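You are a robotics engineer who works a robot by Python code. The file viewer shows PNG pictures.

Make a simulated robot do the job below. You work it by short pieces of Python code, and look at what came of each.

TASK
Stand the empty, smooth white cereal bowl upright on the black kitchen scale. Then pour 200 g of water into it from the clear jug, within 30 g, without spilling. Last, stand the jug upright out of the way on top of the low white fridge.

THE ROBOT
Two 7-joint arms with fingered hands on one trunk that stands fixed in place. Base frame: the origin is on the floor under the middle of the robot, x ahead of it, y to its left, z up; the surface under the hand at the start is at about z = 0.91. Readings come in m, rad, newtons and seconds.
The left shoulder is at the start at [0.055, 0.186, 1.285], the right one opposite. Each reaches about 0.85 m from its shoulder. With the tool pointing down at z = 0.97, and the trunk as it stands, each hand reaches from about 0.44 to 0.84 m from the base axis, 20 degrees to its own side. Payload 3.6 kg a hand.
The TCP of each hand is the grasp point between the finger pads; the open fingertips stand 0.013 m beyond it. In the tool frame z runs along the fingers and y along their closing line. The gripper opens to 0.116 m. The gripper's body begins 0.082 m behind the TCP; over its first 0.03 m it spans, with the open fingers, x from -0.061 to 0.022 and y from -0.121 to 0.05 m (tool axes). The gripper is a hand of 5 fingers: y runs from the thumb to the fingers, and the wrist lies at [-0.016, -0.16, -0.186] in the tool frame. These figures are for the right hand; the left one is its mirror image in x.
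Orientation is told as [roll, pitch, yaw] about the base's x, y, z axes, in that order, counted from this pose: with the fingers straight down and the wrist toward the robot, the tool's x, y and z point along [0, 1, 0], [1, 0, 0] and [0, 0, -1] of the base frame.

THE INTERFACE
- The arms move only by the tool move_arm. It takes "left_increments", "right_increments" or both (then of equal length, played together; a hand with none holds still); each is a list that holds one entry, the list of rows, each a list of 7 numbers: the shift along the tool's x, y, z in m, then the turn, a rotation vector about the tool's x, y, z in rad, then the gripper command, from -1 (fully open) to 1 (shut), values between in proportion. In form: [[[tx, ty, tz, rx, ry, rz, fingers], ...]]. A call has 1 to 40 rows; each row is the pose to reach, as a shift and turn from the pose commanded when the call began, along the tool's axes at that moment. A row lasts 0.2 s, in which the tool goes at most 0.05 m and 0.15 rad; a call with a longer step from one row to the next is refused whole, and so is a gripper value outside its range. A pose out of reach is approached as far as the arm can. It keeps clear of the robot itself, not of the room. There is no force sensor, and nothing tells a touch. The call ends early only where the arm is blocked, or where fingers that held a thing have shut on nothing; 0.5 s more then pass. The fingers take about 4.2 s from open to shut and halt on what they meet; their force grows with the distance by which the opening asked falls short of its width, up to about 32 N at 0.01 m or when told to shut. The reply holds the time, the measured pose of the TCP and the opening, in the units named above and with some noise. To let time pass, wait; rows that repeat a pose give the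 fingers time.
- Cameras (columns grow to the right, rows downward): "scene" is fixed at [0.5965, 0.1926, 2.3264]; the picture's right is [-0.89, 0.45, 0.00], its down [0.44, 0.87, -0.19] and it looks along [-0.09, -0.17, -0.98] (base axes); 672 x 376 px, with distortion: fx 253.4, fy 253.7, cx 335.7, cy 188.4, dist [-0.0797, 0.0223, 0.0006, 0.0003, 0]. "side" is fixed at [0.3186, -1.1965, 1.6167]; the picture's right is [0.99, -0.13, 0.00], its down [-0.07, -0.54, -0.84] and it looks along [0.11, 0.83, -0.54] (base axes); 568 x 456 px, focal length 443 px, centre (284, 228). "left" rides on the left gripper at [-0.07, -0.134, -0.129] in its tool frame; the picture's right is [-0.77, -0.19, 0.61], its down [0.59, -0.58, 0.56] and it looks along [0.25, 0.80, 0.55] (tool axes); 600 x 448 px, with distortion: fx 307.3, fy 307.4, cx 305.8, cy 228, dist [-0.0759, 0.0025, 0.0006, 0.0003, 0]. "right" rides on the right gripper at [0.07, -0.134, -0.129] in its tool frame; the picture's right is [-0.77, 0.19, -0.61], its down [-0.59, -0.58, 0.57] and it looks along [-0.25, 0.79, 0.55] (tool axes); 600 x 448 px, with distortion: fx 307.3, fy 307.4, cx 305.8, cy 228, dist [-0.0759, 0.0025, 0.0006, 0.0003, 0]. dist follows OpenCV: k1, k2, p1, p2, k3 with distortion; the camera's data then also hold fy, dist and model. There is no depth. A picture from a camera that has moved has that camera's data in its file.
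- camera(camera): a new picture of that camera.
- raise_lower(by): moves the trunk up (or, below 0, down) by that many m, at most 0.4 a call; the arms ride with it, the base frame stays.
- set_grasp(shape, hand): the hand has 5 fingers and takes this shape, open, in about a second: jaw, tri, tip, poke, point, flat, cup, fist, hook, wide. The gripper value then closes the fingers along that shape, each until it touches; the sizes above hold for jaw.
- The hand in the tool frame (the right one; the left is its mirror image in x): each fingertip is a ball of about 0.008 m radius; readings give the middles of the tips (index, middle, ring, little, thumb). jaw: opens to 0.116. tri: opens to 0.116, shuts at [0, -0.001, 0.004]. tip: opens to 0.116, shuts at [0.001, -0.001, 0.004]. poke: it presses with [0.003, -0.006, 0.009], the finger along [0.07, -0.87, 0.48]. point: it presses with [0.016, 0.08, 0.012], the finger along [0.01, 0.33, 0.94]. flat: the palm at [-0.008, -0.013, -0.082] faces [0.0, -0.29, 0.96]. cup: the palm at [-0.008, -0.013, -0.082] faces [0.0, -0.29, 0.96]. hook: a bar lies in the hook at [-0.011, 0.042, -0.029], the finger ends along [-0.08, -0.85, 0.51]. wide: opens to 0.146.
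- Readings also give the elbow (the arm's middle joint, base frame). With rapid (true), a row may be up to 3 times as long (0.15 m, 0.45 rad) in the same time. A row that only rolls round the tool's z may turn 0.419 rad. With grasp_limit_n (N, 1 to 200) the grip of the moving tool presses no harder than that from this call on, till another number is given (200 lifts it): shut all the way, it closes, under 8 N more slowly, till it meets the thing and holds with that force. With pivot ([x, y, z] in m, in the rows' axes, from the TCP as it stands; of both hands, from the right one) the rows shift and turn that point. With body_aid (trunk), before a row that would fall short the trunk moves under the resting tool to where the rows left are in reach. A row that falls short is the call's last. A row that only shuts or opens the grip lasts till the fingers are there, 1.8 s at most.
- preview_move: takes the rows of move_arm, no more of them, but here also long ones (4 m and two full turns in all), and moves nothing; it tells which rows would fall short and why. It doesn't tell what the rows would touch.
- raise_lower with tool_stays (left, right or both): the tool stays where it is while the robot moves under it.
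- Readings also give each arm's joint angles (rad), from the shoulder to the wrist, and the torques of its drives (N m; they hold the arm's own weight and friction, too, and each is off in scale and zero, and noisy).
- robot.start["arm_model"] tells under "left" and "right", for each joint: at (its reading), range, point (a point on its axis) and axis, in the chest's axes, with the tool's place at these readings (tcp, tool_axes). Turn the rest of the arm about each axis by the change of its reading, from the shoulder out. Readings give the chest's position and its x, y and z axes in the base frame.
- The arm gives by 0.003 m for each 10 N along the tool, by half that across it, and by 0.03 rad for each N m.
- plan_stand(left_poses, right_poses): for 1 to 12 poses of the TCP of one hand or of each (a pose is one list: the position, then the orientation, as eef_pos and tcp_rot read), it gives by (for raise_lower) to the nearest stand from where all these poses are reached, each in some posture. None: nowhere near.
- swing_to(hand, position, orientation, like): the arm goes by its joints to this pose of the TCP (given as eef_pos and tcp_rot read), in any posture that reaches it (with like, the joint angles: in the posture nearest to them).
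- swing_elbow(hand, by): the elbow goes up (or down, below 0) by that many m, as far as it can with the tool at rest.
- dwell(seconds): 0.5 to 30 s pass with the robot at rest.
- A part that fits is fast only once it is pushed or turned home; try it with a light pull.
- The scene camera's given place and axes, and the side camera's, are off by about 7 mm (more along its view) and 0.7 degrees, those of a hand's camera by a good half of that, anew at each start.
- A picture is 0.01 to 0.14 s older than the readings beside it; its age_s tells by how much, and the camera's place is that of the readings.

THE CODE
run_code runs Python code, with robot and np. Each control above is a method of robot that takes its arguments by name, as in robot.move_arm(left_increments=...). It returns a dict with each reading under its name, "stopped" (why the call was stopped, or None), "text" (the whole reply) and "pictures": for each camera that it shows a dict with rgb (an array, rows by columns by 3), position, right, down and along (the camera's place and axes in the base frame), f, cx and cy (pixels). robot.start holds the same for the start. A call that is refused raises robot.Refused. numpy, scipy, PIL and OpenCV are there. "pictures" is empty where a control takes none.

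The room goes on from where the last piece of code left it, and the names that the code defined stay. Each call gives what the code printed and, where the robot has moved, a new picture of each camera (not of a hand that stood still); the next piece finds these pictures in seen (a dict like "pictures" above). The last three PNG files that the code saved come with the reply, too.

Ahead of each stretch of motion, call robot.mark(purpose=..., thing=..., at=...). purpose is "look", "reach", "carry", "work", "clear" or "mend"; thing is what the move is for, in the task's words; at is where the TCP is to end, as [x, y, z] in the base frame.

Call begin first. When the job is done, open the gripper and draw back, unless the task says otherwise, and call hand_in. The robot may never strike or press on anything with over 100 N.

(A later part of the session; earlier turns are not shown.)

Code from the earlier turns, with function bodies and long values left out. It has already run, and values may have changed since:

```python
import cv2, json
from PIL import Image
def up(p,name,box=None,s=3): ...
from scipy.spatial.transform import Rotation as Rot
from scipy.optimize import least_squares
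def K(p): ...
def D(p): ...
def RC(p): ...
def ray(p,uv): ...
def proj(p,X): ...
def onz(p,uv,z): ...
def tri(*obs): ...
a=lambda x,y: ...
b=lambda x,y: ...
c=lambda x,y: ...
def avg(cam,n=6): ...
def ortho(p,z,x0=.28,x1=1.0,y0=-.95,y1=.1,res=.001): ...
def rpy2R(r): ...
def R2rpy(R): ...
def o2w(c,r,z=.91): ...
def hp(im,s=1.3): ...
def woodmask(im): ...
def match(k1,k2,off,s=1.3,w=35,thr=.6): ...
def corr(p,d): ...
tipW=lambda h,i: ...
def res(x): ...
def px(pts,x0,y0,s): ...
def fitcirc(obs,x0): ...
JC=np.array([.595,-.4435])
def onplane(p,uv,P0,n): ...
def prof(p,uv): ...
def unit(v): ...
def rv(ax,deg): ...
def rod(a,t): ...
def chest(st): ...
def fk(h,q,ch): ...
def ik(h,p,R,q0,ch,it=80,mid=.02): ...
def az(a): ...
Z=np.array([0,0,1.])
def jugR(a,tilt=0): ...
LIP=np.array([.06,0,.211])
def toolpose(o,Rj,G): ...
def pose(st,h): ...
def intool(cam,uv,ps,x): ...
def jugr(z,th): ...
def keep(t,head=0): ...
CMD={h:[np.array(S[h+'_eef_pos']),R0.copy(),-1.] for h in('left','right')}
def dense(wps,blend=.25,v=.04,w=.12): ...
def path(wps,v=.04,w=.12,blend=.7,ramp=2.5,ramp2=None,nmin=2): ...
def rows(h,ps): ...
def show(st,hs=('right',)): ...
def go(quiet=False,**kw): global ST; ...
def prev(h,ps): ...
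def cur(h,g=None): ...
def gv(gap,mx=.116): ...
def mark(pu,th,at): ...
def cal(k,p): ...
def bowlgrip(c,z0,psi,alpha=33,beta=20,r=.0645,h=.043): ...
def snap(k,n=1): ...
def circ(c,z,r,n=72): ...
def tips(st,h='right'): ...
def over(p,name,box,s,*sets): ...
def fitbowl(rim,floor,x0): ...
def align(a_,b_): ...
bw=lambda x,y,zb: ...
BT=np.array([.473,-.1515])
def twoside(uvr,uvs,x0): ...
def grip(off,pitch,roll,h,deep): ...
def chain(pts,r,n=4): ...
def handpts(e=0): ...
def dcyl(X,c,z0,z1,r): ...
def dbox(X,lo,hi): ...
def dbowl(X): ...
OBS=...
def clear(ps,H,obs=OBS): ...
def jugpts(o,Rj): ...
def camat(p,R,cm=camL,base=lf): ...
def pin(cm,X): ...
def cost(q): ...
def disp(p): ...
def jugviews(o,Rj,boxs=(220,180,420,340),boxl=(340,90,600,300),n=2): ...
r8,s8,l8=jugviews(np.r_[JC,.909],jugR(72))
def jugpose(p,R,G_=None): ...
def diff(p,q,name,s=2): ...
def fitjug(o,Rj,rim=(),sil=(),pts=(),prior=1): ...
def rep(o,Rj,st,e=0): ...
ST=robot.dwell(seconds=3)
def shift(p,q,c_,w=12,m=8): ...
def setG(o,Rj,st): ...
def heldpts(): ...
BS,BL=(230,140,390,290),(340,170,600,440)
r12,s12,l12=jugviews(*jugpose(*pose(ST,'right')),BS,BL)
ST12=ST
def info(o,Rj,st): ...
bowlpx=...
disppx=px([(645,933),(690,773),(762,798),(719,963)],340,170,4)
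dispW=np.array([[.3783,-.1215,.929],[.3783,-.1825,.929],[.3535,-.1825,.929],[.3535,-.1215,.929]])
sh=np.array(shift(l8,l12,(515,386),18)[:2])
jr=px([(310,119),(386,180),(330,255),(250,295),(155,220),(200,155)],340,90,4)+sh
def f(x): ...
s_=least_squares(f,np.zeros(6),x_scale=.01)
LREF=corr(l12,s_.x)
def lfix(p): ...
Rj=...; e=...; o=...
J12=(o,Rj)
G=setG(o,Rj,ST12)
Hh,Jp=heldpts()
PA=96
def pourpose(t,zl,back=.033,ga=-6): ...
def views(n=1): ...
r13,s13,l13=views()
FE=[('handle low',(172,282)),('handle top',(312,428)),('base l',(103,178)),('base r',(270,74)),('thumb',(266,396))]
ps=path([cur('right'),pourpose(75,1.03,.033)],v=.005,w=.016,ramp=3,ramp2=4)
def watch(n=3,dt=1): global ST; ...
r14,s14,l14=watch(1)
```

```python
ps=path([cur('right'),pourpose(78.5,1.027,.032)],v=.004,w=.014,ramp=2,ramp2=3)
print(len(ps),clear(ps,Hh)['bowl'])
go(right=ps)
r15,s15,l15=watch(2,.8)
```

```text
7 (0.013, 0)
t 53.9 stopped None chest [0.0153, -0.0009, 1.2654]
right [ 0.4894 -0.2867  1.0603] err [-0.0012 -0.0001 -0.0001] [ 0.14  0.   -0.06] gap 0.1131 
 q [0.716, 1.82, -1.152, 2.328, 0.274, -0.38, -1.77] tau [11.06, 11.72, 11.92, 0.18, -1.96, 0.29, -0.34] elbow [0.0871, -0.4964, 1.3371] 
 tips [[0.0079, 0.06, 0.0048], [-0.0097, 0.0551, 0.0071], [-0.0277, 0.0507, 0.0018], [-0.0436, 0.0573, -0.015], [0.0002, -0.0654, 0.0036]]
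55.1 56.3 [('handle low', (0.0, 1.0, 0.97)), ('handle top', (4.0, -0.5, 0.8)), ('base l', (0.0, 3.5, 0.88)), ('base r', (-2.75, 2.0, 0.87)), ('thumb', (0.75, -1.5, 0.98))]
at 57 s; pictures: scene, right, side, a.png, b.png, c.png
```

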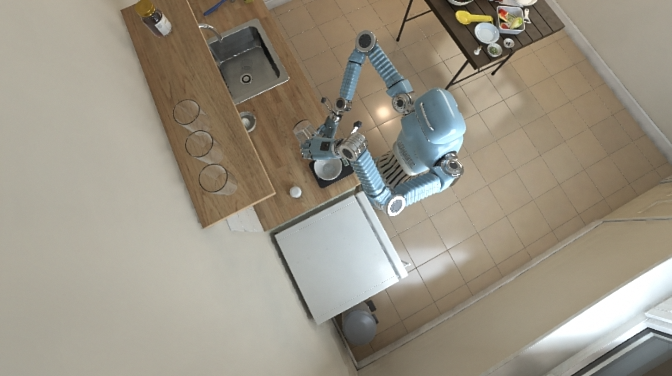

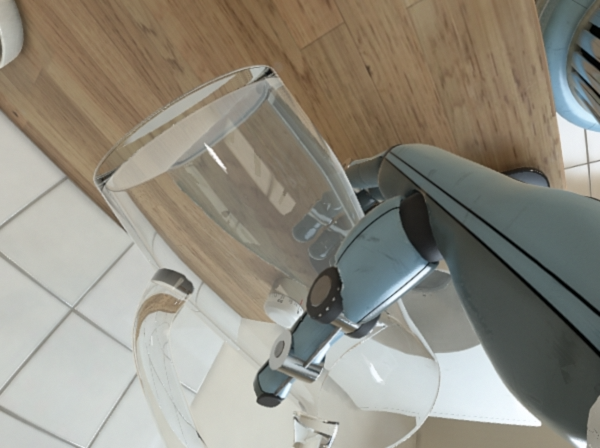

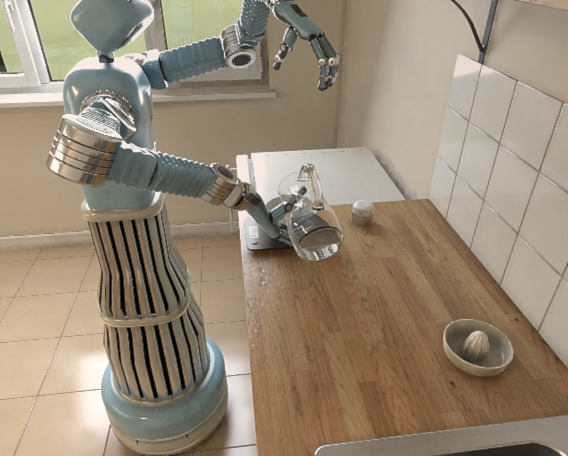

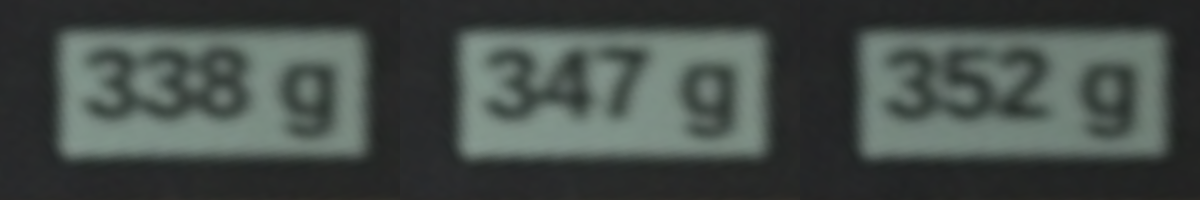

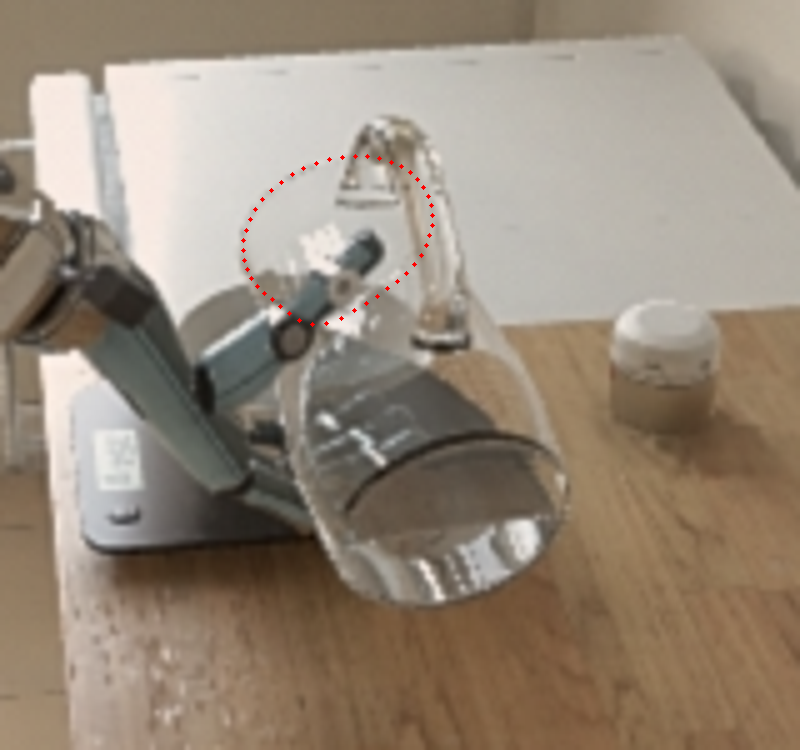

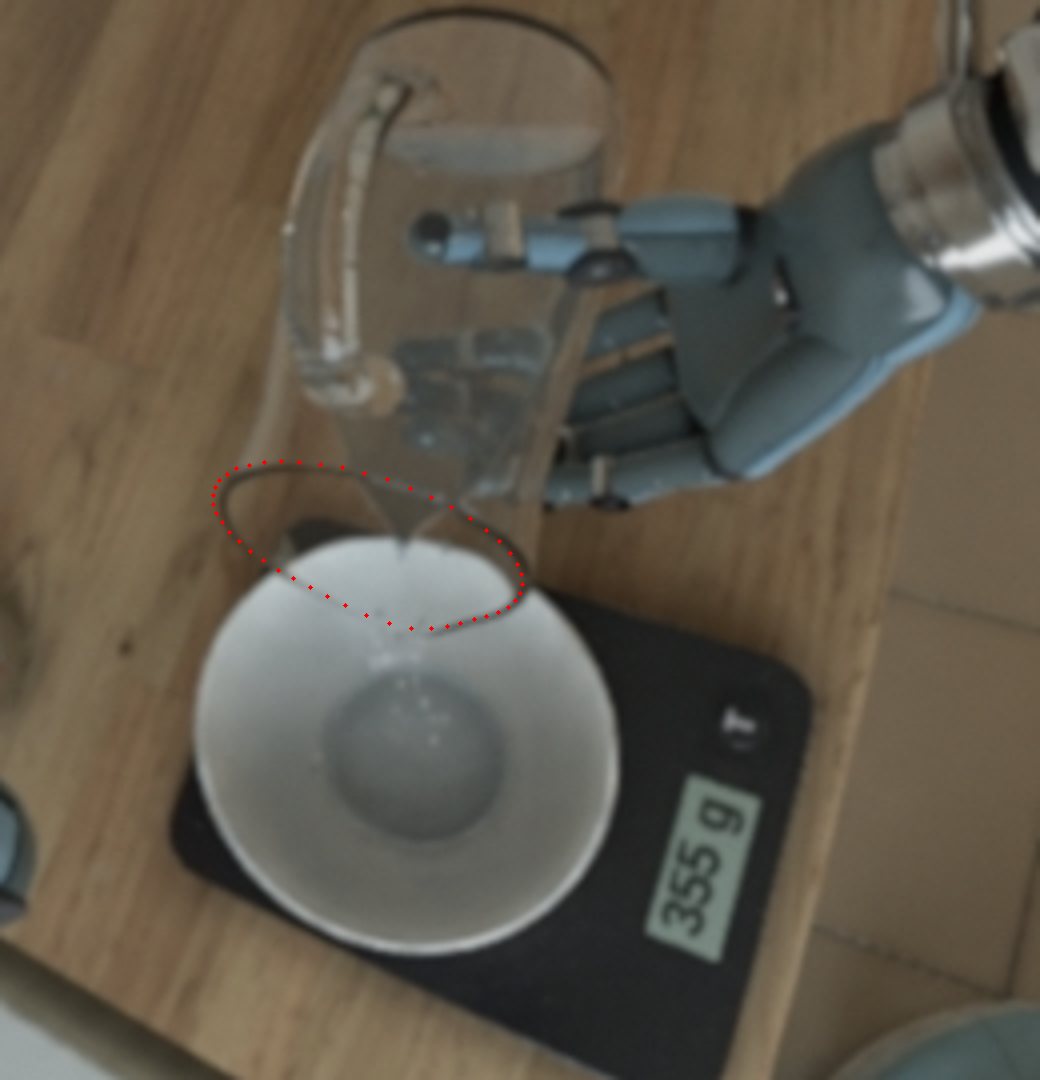

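```python
ps=path([cur('right'),pourpose(82,1.025,.032)],v=.004,w=.012,ramp=2,ramp2=3)
go(right=ps)
r16,s16,l16=watch(2,.6)
```

```text
t 63.4 stopped None chest [0.0153, -0.0009, 1.2654]
right [ 0.4891 -0.2837  1.0654] err [-0.0012  0.0006  0.0007] [-0.01  0.02 -0.06] gap 0.1137 
 q [0.749, 1.815, -1.157, 2.36, 0.326, -0.463, -1.854] tau [11.17, 10.66, 11.43, 0.09, -2.01, 0.26, -0.29] elbow [0.0895, -0.4919, 1.3357] 
 tips [[0.0082, 0.0612, 0.0042], [-0.0096, 0.056, 0.0057], [-0.0276, 0.0516, 0.0021], [-0.0436, 0.0573, -0.015], [-0.0018, -0.0652, 0.0033]]
64.5 65.5 [('handle low', (3.5, -7.5, 0.97)), ('handle top', (1.5, -7.0, 0.82)), ('base l', (5.5, -6.5, 0.95)), ('base r', (5.0, -4.75, 0.67)), ('thumb', (-0.25, 8.0, 0.01))]
at 66 s; pictures: scene, right, side, a.png, b.png, c.png
```

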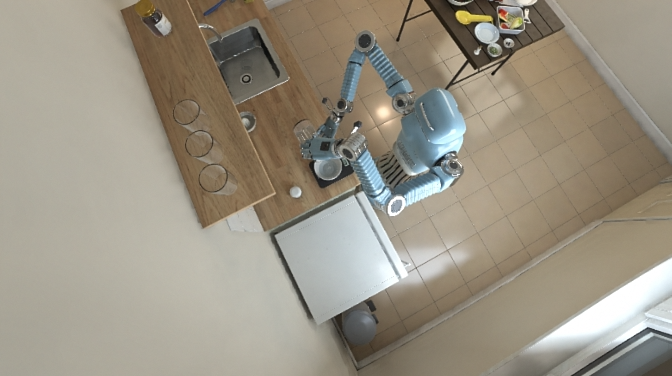

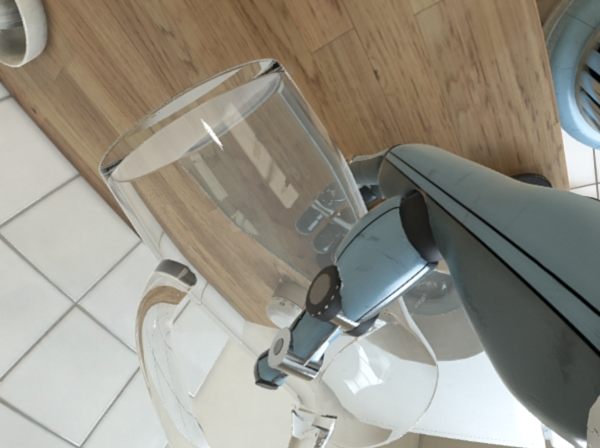

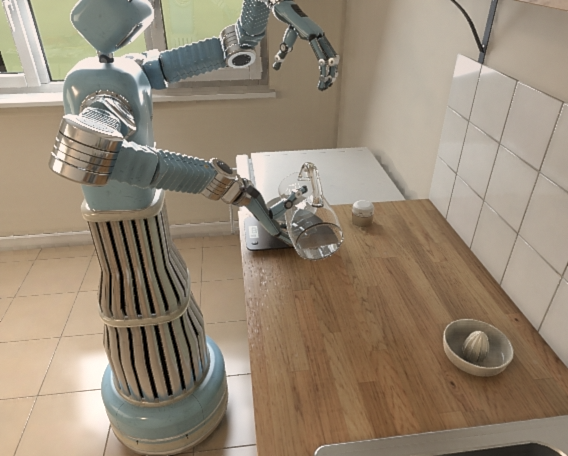

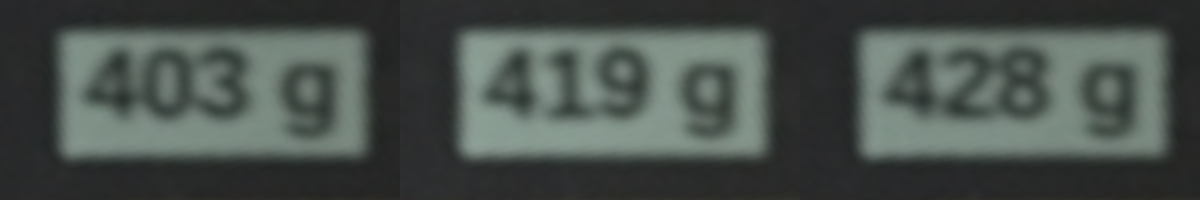

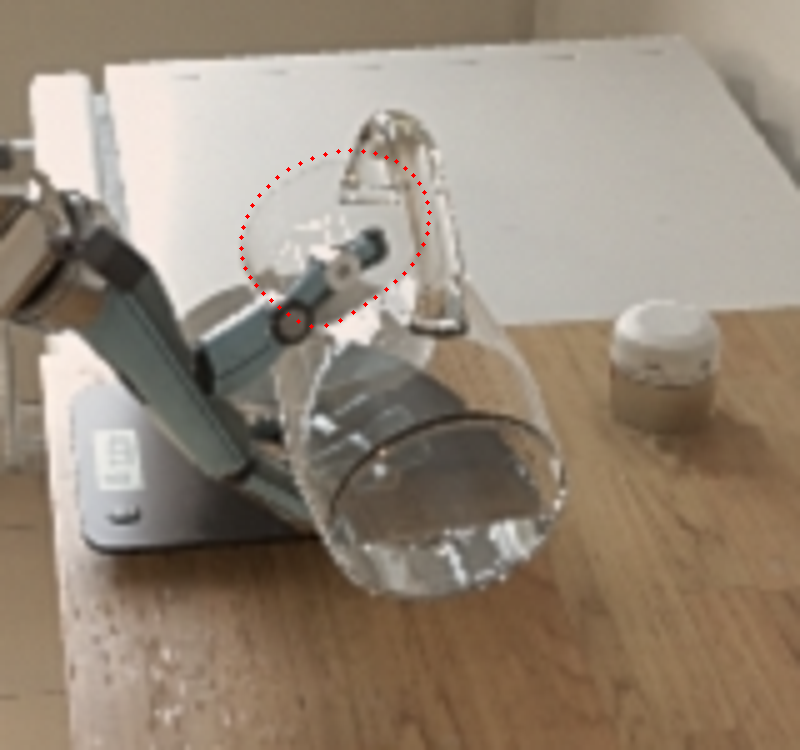

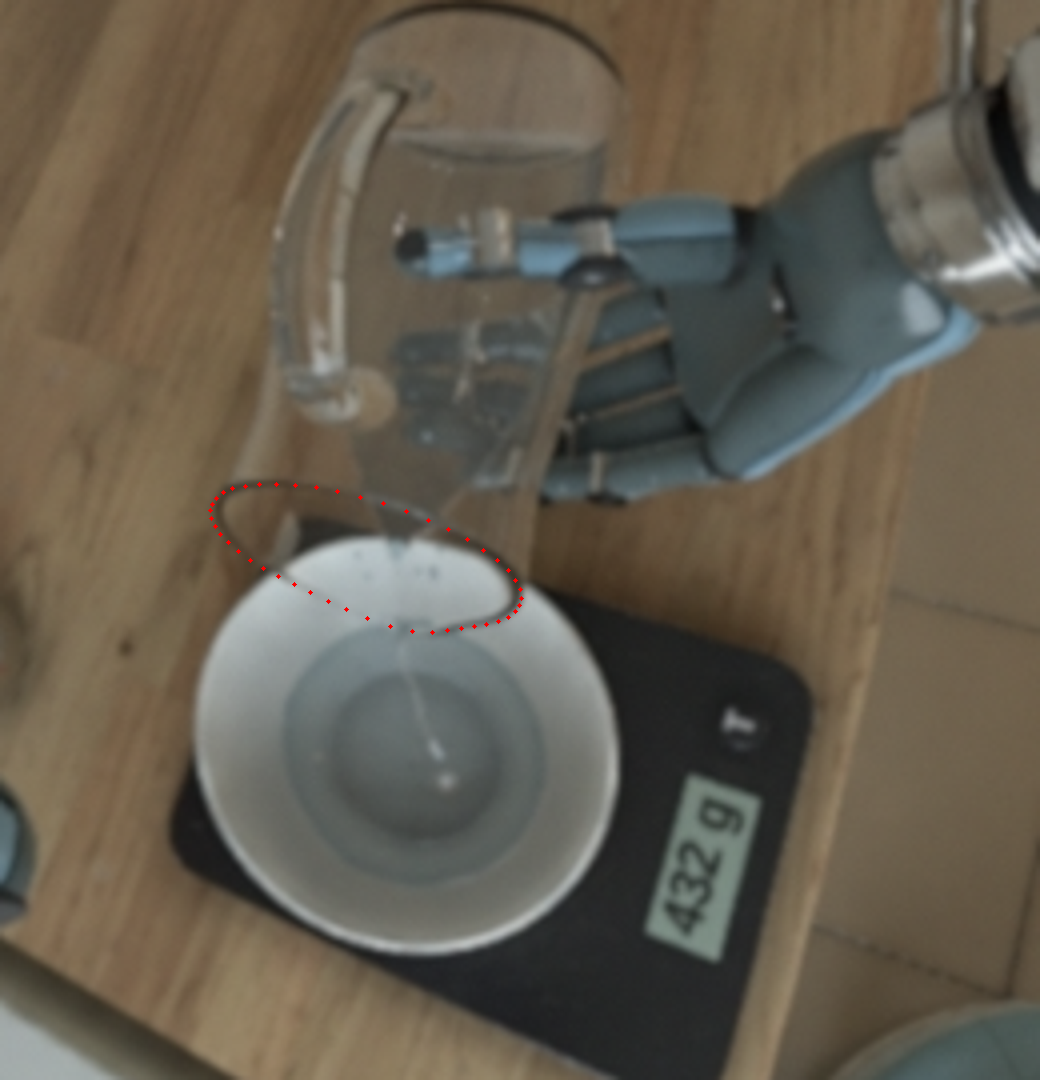

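```python
gray=lambda im:cv2.cvtColor(np.ascontiguousarray(im),cv2.COLOR_RGB2GRAY)
strip=np.array(Image.open('a.png'))
samples=[(strip[:,:400],'403'),(strip[:,400:800],'419'),(strip[:,800:],'428'),(disp(l15)[100:300,100:500],'355'),(disp(l16)[100:300,100:500],'432'),(disp(l14)[100:300,100:500],'333')]
X0=[83,138,193];TP=[(t[i],gray(im)[42:128,X0[i]:X0[i]+55]) for im,t in samples for i in range(3)]
TP.append(('6',[t for d,t in TP if d=='9'][0][::-1,::-1].copy()))
def ocr(im):
    g_=gray(im);out=[max((cv2.matchTemplate(g_[35:135,x-7:x+62],t,cv2.TM_CCOEFF_NORMED).max(),d) for d,t in TP) for x in X0]
    return int(''.join(d for _,d in out)),[round(float(s),2) for s,_ in out]
log=[]
def read():
    im=disp(lfix(snap('left')))[100:300,100:500];log.append(im);w,s=ocr(im);print('tilt',round(tilt,1),w,s);return w
tilt=82;w=read()
tilt+=float(np.clip((520-w)/21,0,3.8)) if 425<w<480 else 2
go(right=path([cur('right'),pourpose(tilt,1.024,.033)],v=.004,w=.012,ramp=2,ramp2=2),quiet=True)
for k in range(12):
    w=read()
    if w>=523 or w<400 or tilt>=91: break
    tilt+=1.0 if w<500 else .5
    go(right=path([cur('right'),pourpose(tilt,1.024,.033)],v=.004,w=.012,ramp=1,ramp2=1),quiet=True)
go(right=path([cur('right'),pourpose(tilt-10,1.034,.033)],v=.008,w=.045,ramp=2,ramp2=3))
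r17,s17,l17=watch(1,1)
Image.fromarray(np.hstack(log)).resize((200*len(log),100)).save('a.png')
```

```text
tilt 82 445 [0.99, 0.99, 0.99]
tilt 85.6 483 [1.0, 0.95, 1.0]
tilt 86.6 501 [0.96, 0.99, 0.97]
tilt 87.1 521 [0.96, 0.99, 0.97]
tilt 87.6 538 [0.96, 0.99, 0.97]
t 79.0 stopped None chest [0.0153, -0.0009, 1.2653]
right [ 0.4908 -0.2866  1.0651] err [ 0.0001  0.0015 -0.0006] [ 0.03 -0.14  0.01] gap 0.0992 
 q [0.716, 1.829, -1.143, 2.327, 0.29, -0.365, -1.768] tau [10.47, 10.74, 11.09, 0.14, -1.66, 0.2, -0.29] elbow [0.0861, -0.4948, 1.3354] 
 tips [[0.0085, 0.0622, 0.0017], [-0.0101, 0.0584, 0.0037], [-0.0283, 0.0535, -0.0004], [-0.0436, 0.0573, -0.015], [0.0006, -0.0592, 0.0049]]
80.4 [('handle low', (3.25, -6.75, 0.97)), ('handle top', (2.25, -7.0, 0.81)), ('base l', (5.0, -5.75, 0.95)), ('base r', (2.75, -4.0, 0.82)), ('thumb', (-8.0, 8.0, 0.17))]
at 80 s; pictures: scene, right, side, b.png, c.png, a.png
```

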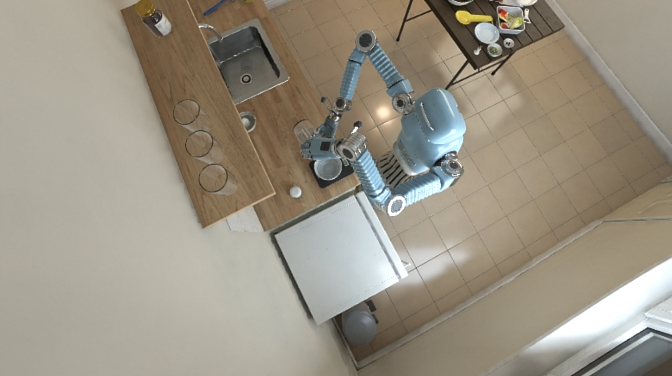

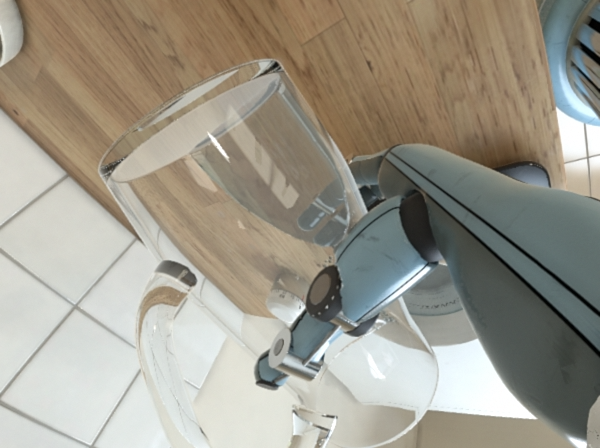

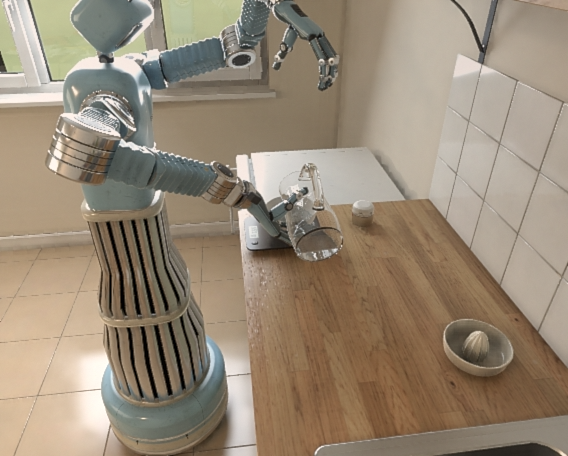

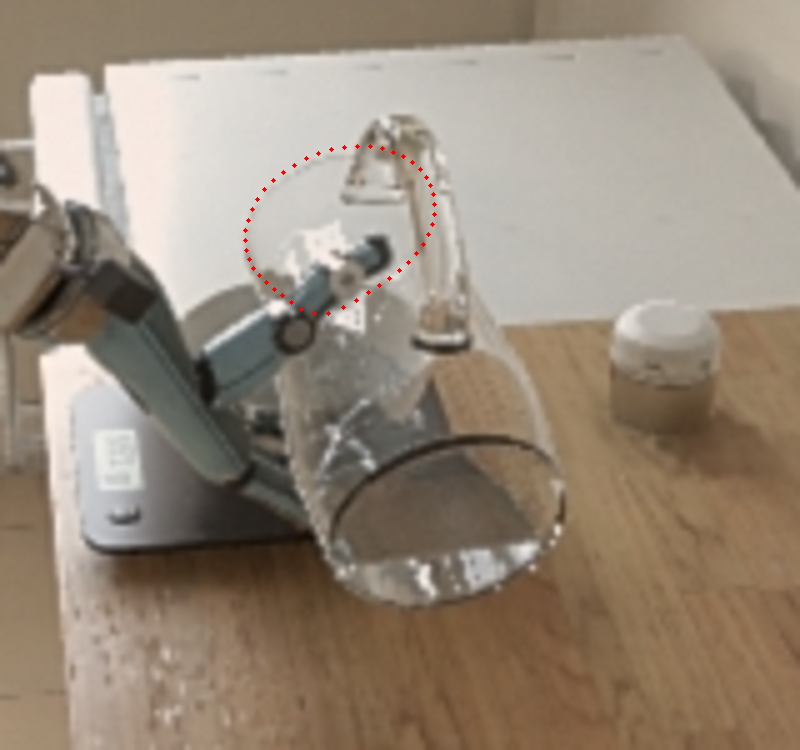

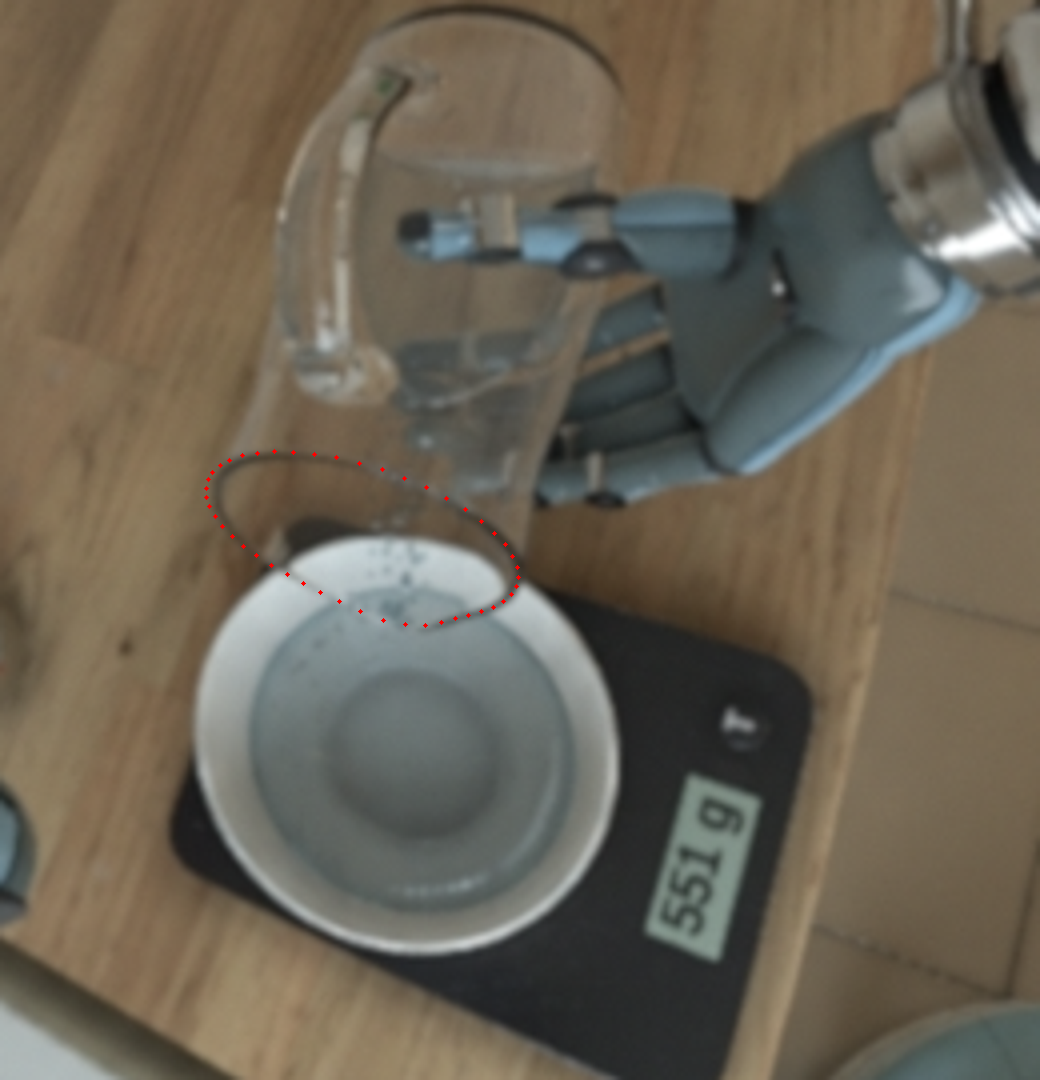

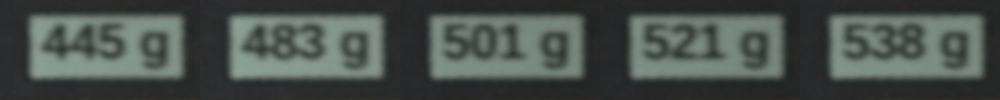

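```python
Gu=grip(20,8,9,.10,0)
pU,RU=toolpose(np.array([.545,-.325,.965]),jugR(112),Gu)
p0,Rc,_=CMD['right']
ps=path([cur('right'),(p0*.6+pU*.4+[0,0,.008],Rot.from_matrix([Rc,RU]).mean([.72,.28]).as_matrix(),1),(pU,RU,1)],v=.02,w=.085,blend=2,ramp=3,ramp2=5)
print(len(ps),clear(ps,Hh),clear(ps,Jp))
assert min(v[0] for v in clear(ps,np.r_[Hh,Jp]).values())>.011
mark('carry','clear jug',[.55,.24,.95])
go(right=ps)
BS=(230,140,420,300);BL=(320,130,600,440)
r18,s18,l18=views();ST18=ST
```

```text
22 {'bowl': (0.015, 1), 'counter': (0.076, 0), 'scale': (0.066, 0), 'timer': (0.181, 21), 'fridge': (0.317, 0)} {'bowl': (0.037, 0), 'counter': (0.028, 21), 'scale': (0.05, 21), 'timer': (0.169, 0), 'fridge': (0.288, 0)}
t 86.7 stopped None chest [0.0151, -0.0013, 1.2658]
right [ 0.5437 -0.3256  1.066 ] err [-0.0013 -0.0006  0.001 ] [-0.32  0.06 -0.06] gap 0.0976 
 q [1.285, 1.625, -1.932, 1.616, 0.691, 0.848, -0.829] tau [14.26, 7.86, 10.9, -1.46, 1.74, 2.83, -0.01] elbow [0.1527, -0.4826, 1.3222] 
 tips [[0.0099, 0.0605, 0.003], [-0.0089, 0.0559, 0.0048], [-0.0272, 0.0508, -0.0005], [-0.0436, 0.0573, -0.015], [0.0012, -0.0616, 0.0056]]
at 87 s; pictures: scene, right, side, a.png, b.png, c.png
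```

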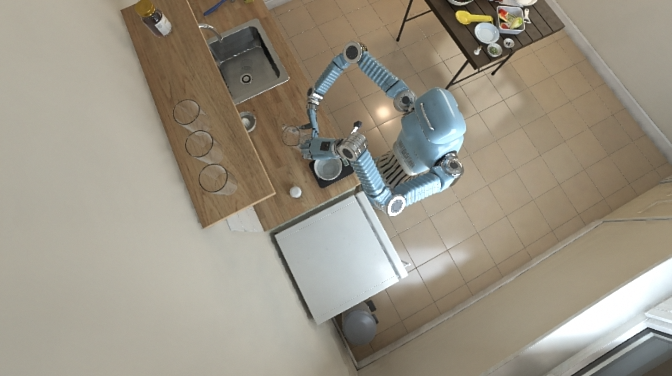

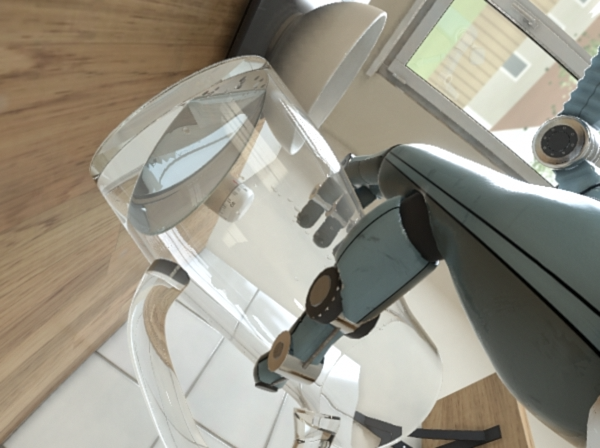

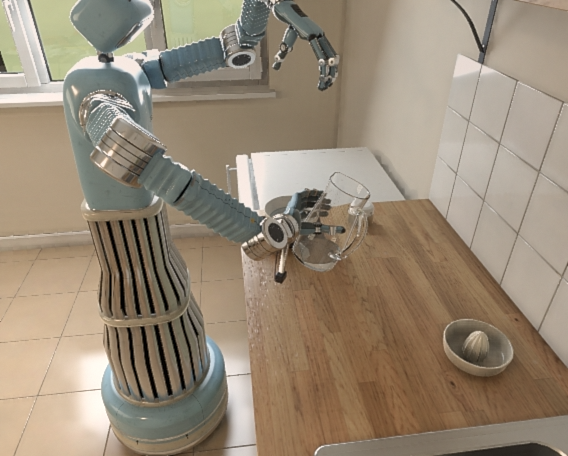

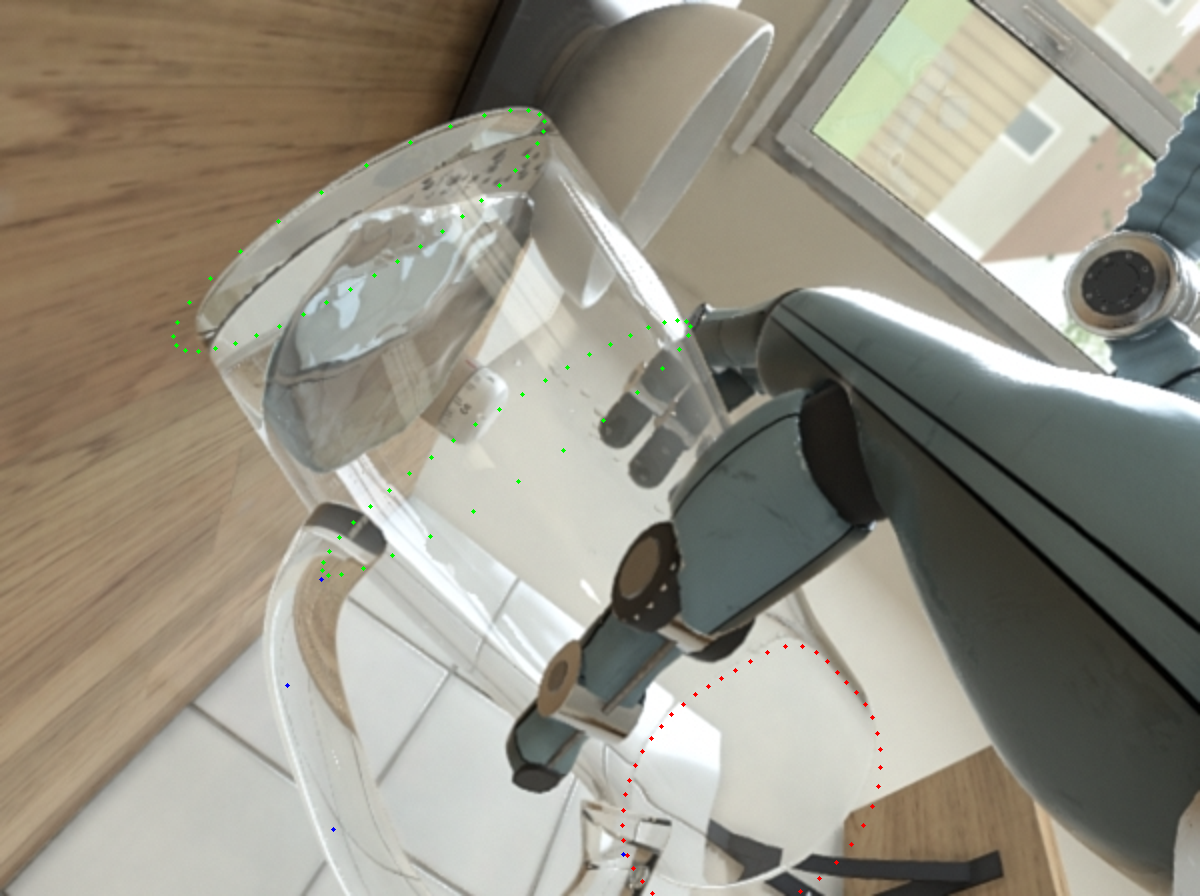

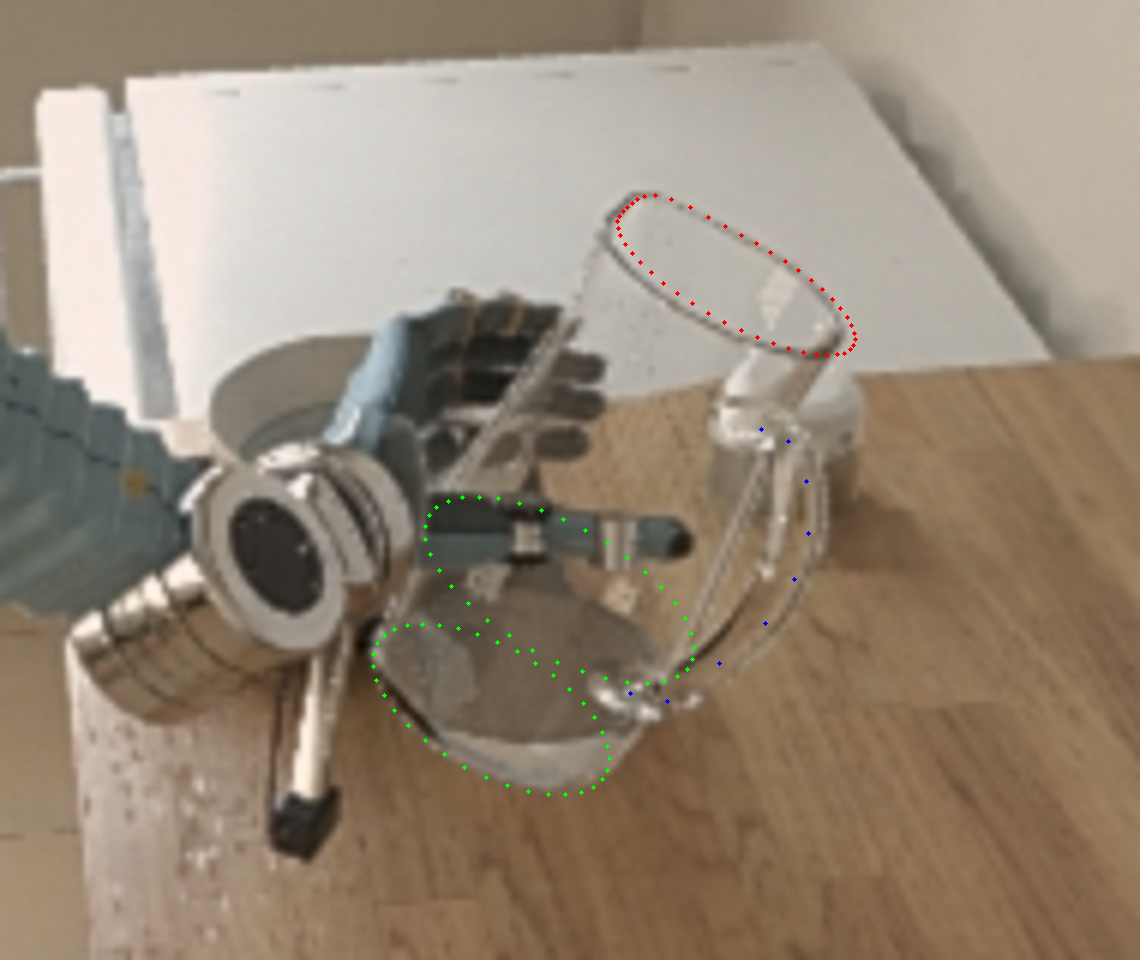

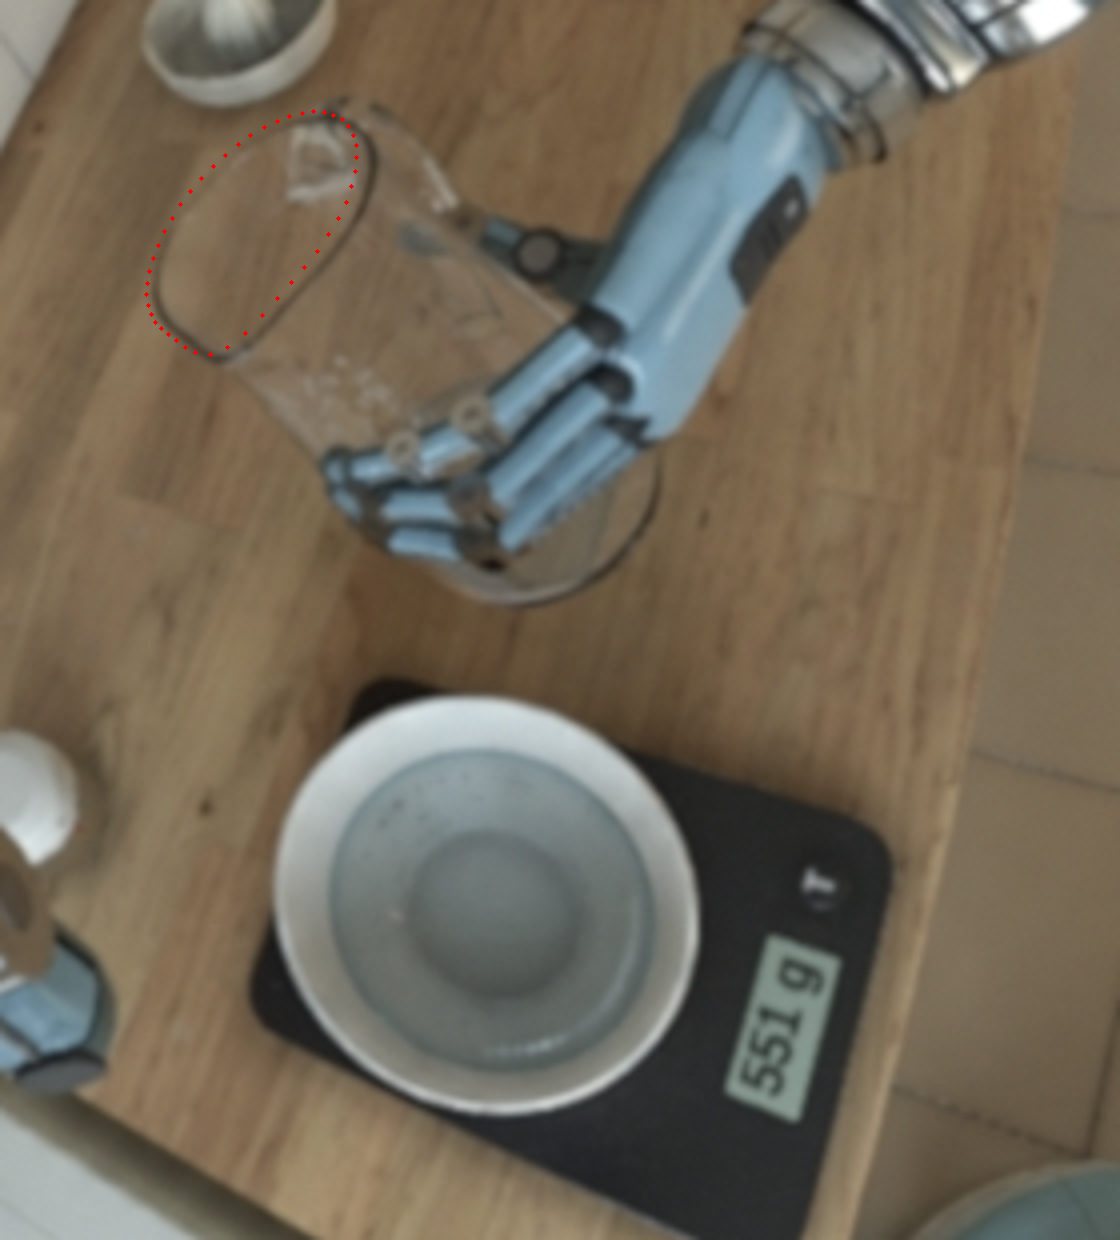

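```python
o,Rj,e=fitjug(*jugpose(*pose(ST18,'right')),rim=[(l18,px([(330,115),(362,128),(373,165),(350,225),(290,295),(222,357),(185,345),(157,295),(175,230)],320,130,4),.7),(s18,px([(603,235),(635,194),(690,208),(770,255),(825,305),(838,338),(795,352),(720,328),(650,283)],230,140,6),.8)],
  sil=[(r18,px([(197,325),(230,268),(320,197),(420,138),(490,111),(530,108),(570,145),(630,235),(690,325),(220,375),(265,445),(305,505),(420,635),(500,712)],0,0,2),1),
       (s18,px([(578,310),(520,385),(460,470),(610,775),(650,725),(700,625),(800,405)],230,140,6),.5)],prior=.3);rep(o,Rj,ST18,e);info(o,Rj,ST18)
G=setG(o,Rj,ST18);Hh,Jp=heldpts();CH=chest(ST)
r18b=snap('right');print([(nm,shift(r18,r18b,c_)) for nm,c_ in [('hl',(172,266)),('bl',(105,168)),('br',(268,62))]])
def armclear(pts):
    X=np.array(chain([pts[3],pts[5]],.047,8)+[np.r_[pts[3],.07]]);return {k:round(float((f(X[:,:3])-X[:,3]).min()),3) for k,f in OBS.items() if k!='timer'}
for xy in[(.48,.20),(.48,.28),(.52,.28)]:
  for a_ in(105,125,140):
    p,R=toolpose(np.r_[xy,.849],jugR(a_),G);q,e,pts=ik('right',p,R,[.8,.2,-1.2,1.4,.5,0,-1],CH)
    print(xy,a_,'q',q.round(2),round(e,3),'elb',pts[3].round(2),'wr',pts[5].round(3),'cam',(p+R@[.074,-.142,-.135]).round(3),{k:v[0] for k,v in clear([(p,R,1)],Hh).items() if k in('counter','fridge')},armclear(pts))
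```

```text
rms 0.0010 mid in tool [0.0099 0.0006 0.0001] axis lean y,z deg [-11.5  14.3] spout off 11.6 | base [ 0.5013 -0.3234  0.9564] tilt 22.5 lip [ 0.569  -0.2716  1.1585]
tips in jug: r-wall [0.0015 0.003  0.0042 0.0192 0.0058] az [-17.3241 -14.4139  -4.6045   8.7365 168.4563] z [0.0968 0.116  0.1331 0.1437 0.13  ]
thumb MCP, meta, IP, idx PIP, prox, palm: dist [0.0151 0.0161 0.0143 0.0123 0.0156 0.0175]
gravity az in jug -108.1913923118034 axis az -4.525211685605499
[('hl', (-4.0, 7.5, 0.99)), ('bl', (-7.75, 6.25, 0.86)), ('br', (-6.5, 2.0, 0.95))]
(0.48, 0.2) 105 q [ 0.25  0.08 -0.85  1.63 -0.33 -0.12 -1.37] 0.0 elb [ 0.12 -0.19  0.96] wr [0.294 0.037 0.968] cam [0.367 0.04  0.891] {'counter': 0.016, 'fridge': 0.018} {'bowl': 0.137, 'counter': 0.03, 'scale': 0.062, 'fridge': 0.08}
(0.48, 0.2) 125 q [ 0.61  0.39 -1.1   1.55  0.08  0.15 -1.31] 0.0 elb [ 0.23 -0.27  1.02] wr [ 0.361 -0.017  0.968] cam [0.428 0.011 0.891] {'counter': -0.013, 'fridge': 0.026} {'bowl': 0.042, 'counter': 0.012, 'scale': 0.001, 'fridge': 0.083}
(0.48, 0.2) 140 q [ 0.88  0.46 -1.34  1.37  0.17  0.5  -1.15] 0.0 elb [ 0.29 -0.27  1.08] wr [ 0.421 -0.04   0.968] cam [0.479 0.004 0.891] {'counter': -0.02, 'fridge': 0.03} {'bowl': -0.021, 'counter': 0.012, 'scale': -0.0, 'fridge': 0.095}
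(0.48, 0.28) 105 q [ 0.27 -0.18 -0.82  1.38 -0.5  -0.08 -1.36] 0.0 elb [ 0.12 -0.11  0.97] wr [0.294 0.117 0.968] cam [0.367 0.12  0.891] {'counter': 0.075, 'fridge': 0.018} {'bowl': 0.186, 'counter': 0.069, 'scale': 0.11, 'fridge': 0.08}
(0.48, 0.28) 125 q [ 0.66  0.15 -1.1   1.36  0.05  0.12 -1.34] 0.0 elb [ 0.23 -0.19  1.02] wr [0.361 0.063 0.968] cam [0.428 0.091 0.891] {'counter': 0.026, 'fridge': 0.018} {'bowl': 0.076, 'counter': 0.024, 'scale': 0.026, 'fridge': 0.072}
(0.48, 0.28) 140 q [ 0.93  0.24 -1.35  1.18  0.19  0.46 -1.17] 0.0 elb [ 0.29 -0.2   1.07] wr [0.421 0.04  0.968] cam [0.479 0.084 0.891] {'counter': 0.011, 'fridge': 0.018} {'bowl': 0.019, 'counter': 0.024, 'scale': 0.032, 'fridge': 0.072}
(0.52, 0.28) 105 q [ 0.39 -0.19 -0.75  1.26 -0.39 -0.03 -1.41] 0.0 elb [ 0.15 -0.11  0.98] wr [0.334 0.117 0.968] cam [0.407 0.12  0.891] {'counter': 0.071, 'fridge': 0.018} {'bowl': 0.158, 'counter': 0.048, 'scale': 0.085, 'fridge': 0.072}
(0.52, 0.28) 125 q [ 0.77  0.13 -1.11  1.19  0.12  0.22 -1.32] 0.0 elb [ 0.26 -0.18  1.04] wr [0.401 0.063 0.968] cam [0.468 0.091 0.891] {'counter': 0.026, 'fridge': 0.018} {'bowl': 0.05, 'counter': 0.027, 'scale': 0.026, 'fridge': 0.072}
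(0.52, 0.28) 140 q [ 1.01  0.17 -1.37  0.95  0.2   0.6  -1.1 ] 0.0 elb [ 0.31 -0.17  1.09] wr [0.461 0.04  0.968] cam [0.519 0.084 0.891] {'counter': 0.011, 'fridge': 0.018} {'bowl': 0.01, 'counter': 0.024, 'scale': 0.04, 'fridge': 0.072}
at 87 s; pictures: none, as the robot has not moved
```

```python
r18c=snap('right');print([(nm,shift(r18b,r18c,c_)) for nm,c_ in [('hl',(168,273)),('bl',(98,174)),('br',(262,64)),('ht',(314,420))]])
Gc=grip(14,0,10,.115,0)
FT=np.array([.51,.28])
cw=lambda x,y,z,a_=108:(*toolpose(np.array([x,y,z]),jugR(a_),Gc),1.)
ps=path([cur('right'),cw(.565,-.305,1.04),cw(.565,.0,1.045),cw(.535,.17,1.03),cw(FT[0],FT[1]-.005,.96),cw(*FT,.90)],v=.032,w=.06,blend=1.6,ramp=3,ramp2=5)
print(len(ps),clear(ps,Hh),clear(ps,Jp),'jug top',max((p+Jp[:,:3]@R.T)[:,2].max() for p,R,_ in ps))
prev('right',ps+[cw(*FT,.849)])
q=ST['right_joint angles']
for p,R,_ in ps[::3]+[cw(*FT,.849)]:
    q,e,pts=ik('right',p,R,q,CH,it=15,mid=0);print(q.round(2),pts[3].round(2),pts[5].round(2),armclear(pts))
diff(r18,r18c,'a.png')
```

```text
[('hl', (0.0, 0.0, 1.0)), ('bl', (0.0, 0.0, 1.0)), ('br', (0.0, 0.0, 1.0)), ('ht', (0.0, 0.0, 1.0))]
27 {'bowl': (0.06, 0), 'counter': (0.103, 0), 'scale': (0.113, 0), 'timer': (0.166, 7), 'fridge': (0.094, 26)} {'bowl': (0.037, 3), 'counter': (0.03, 0), 'scale': (0.044, 0), 'timer': (0.082, 9), 'fridge': (0.039, 26)} jug top 1.2609235714569482
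every row is in reach
right fingertips at the last pose, as now bent (base frame): [[0.508, 0.339, 0.944], [0.51, 0.336, 0.963], [0.506, 0.335, 0.982], [0.489, 0.343, 0.997], [0.519, 0.221, 0.974]]
[ 1.29  1.62 -1.93  1.61  0.69  0.85 -0.83] [ 0.15 -0.48  1.32] [ 0.37 -0.49  1.13] {'bowl': 0.26, 'counter': 0.178, 'scale': 0.276, 'fridge': 0.549}
[ 1.39  1.67 -1.88  1.71  0.67  0.77 -0.82] [ 0.14 -0.48  1.34] [ 0.39 -0.46  1.18] {'bowl': 0.259, 'counter': 0.227, 'scale': 0.291, 'fridge': 0.55}
[ 1.41  1.62 -1.77  1.93  0.88  0.51 -1.04] [ 0.16 -0.48  1.34] [ 0.39 -0.37  1.2 ] {'bowl': 0.21, 'counter': 0.244, 'scale': 0.255, 'fridge': 0.491}
[ 1.23  1.46 -1.45  2.08  1.47  0.24 -1.65] [ 0.2  -0.47  1.31] [ 0.39 -0.28  1.2 ] {'bowl': 0.17, 'counter': 0.246, 'scale': 0.229, 'fridge': 0.425}
[ 1.49  1.23 -1.68  2.13  2.35  0.41 -2.45] [ 0.27 -0.42  1.32] [ 0.39 -0.18  1.2 ] {'bowl': 0.157, 'counter': 0.246, 'scale': 0.226, 'fridge': 0.368}
[ 1.64  0.94 -1.79  2.11  2.62  0.66 -2.62] [ 0.33 -0.34  1.33] [ 0.38 -0.09  1.2 ] {'bowl': 0.155, 'counter': 0.24, 'scale': 0.22, 'fridge': 0.322}
[ 1.68  0.63 -1.79  2.    2.77  0.84 -2.69] [ 0.36 -0.25  1.32] [0.36 0.   1.18] {'bowl': 0.168, 'counter': 0.222, 'scale': 0.211, 'fridge': 0.284}
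[ 1.62  0.34 -1.79  1.79  2.78  0.92 -2.71] [ 0.37 -0.17  1.27] [0.34 0.08 1.13] {'bowl': 0.166, 'counter': 0.186, 'scale': 0.199, 'fridge': 0.232}
[ 1.49  0.18 -1.83  1.59  2.68  0.92 -2.68] [ 0.36 -0.13  1.22] [0.33 0.11 1.07] {'bowl': 0.137, 'counter': 0.146, 'scale': 0.163, 'fridge': 0.17}
[ 1.36  0.1  -1.88  1.42  2.53  0.88 -2.6 ] [ 0.34 -0.13  1.17] [0.33 0.11 1.01] {'bowl': 0.104, 'counter': 0.098, 'scale': 0.121, 'fridge': 0.112}
at 87 s; pictures: scene, side, a.png
```

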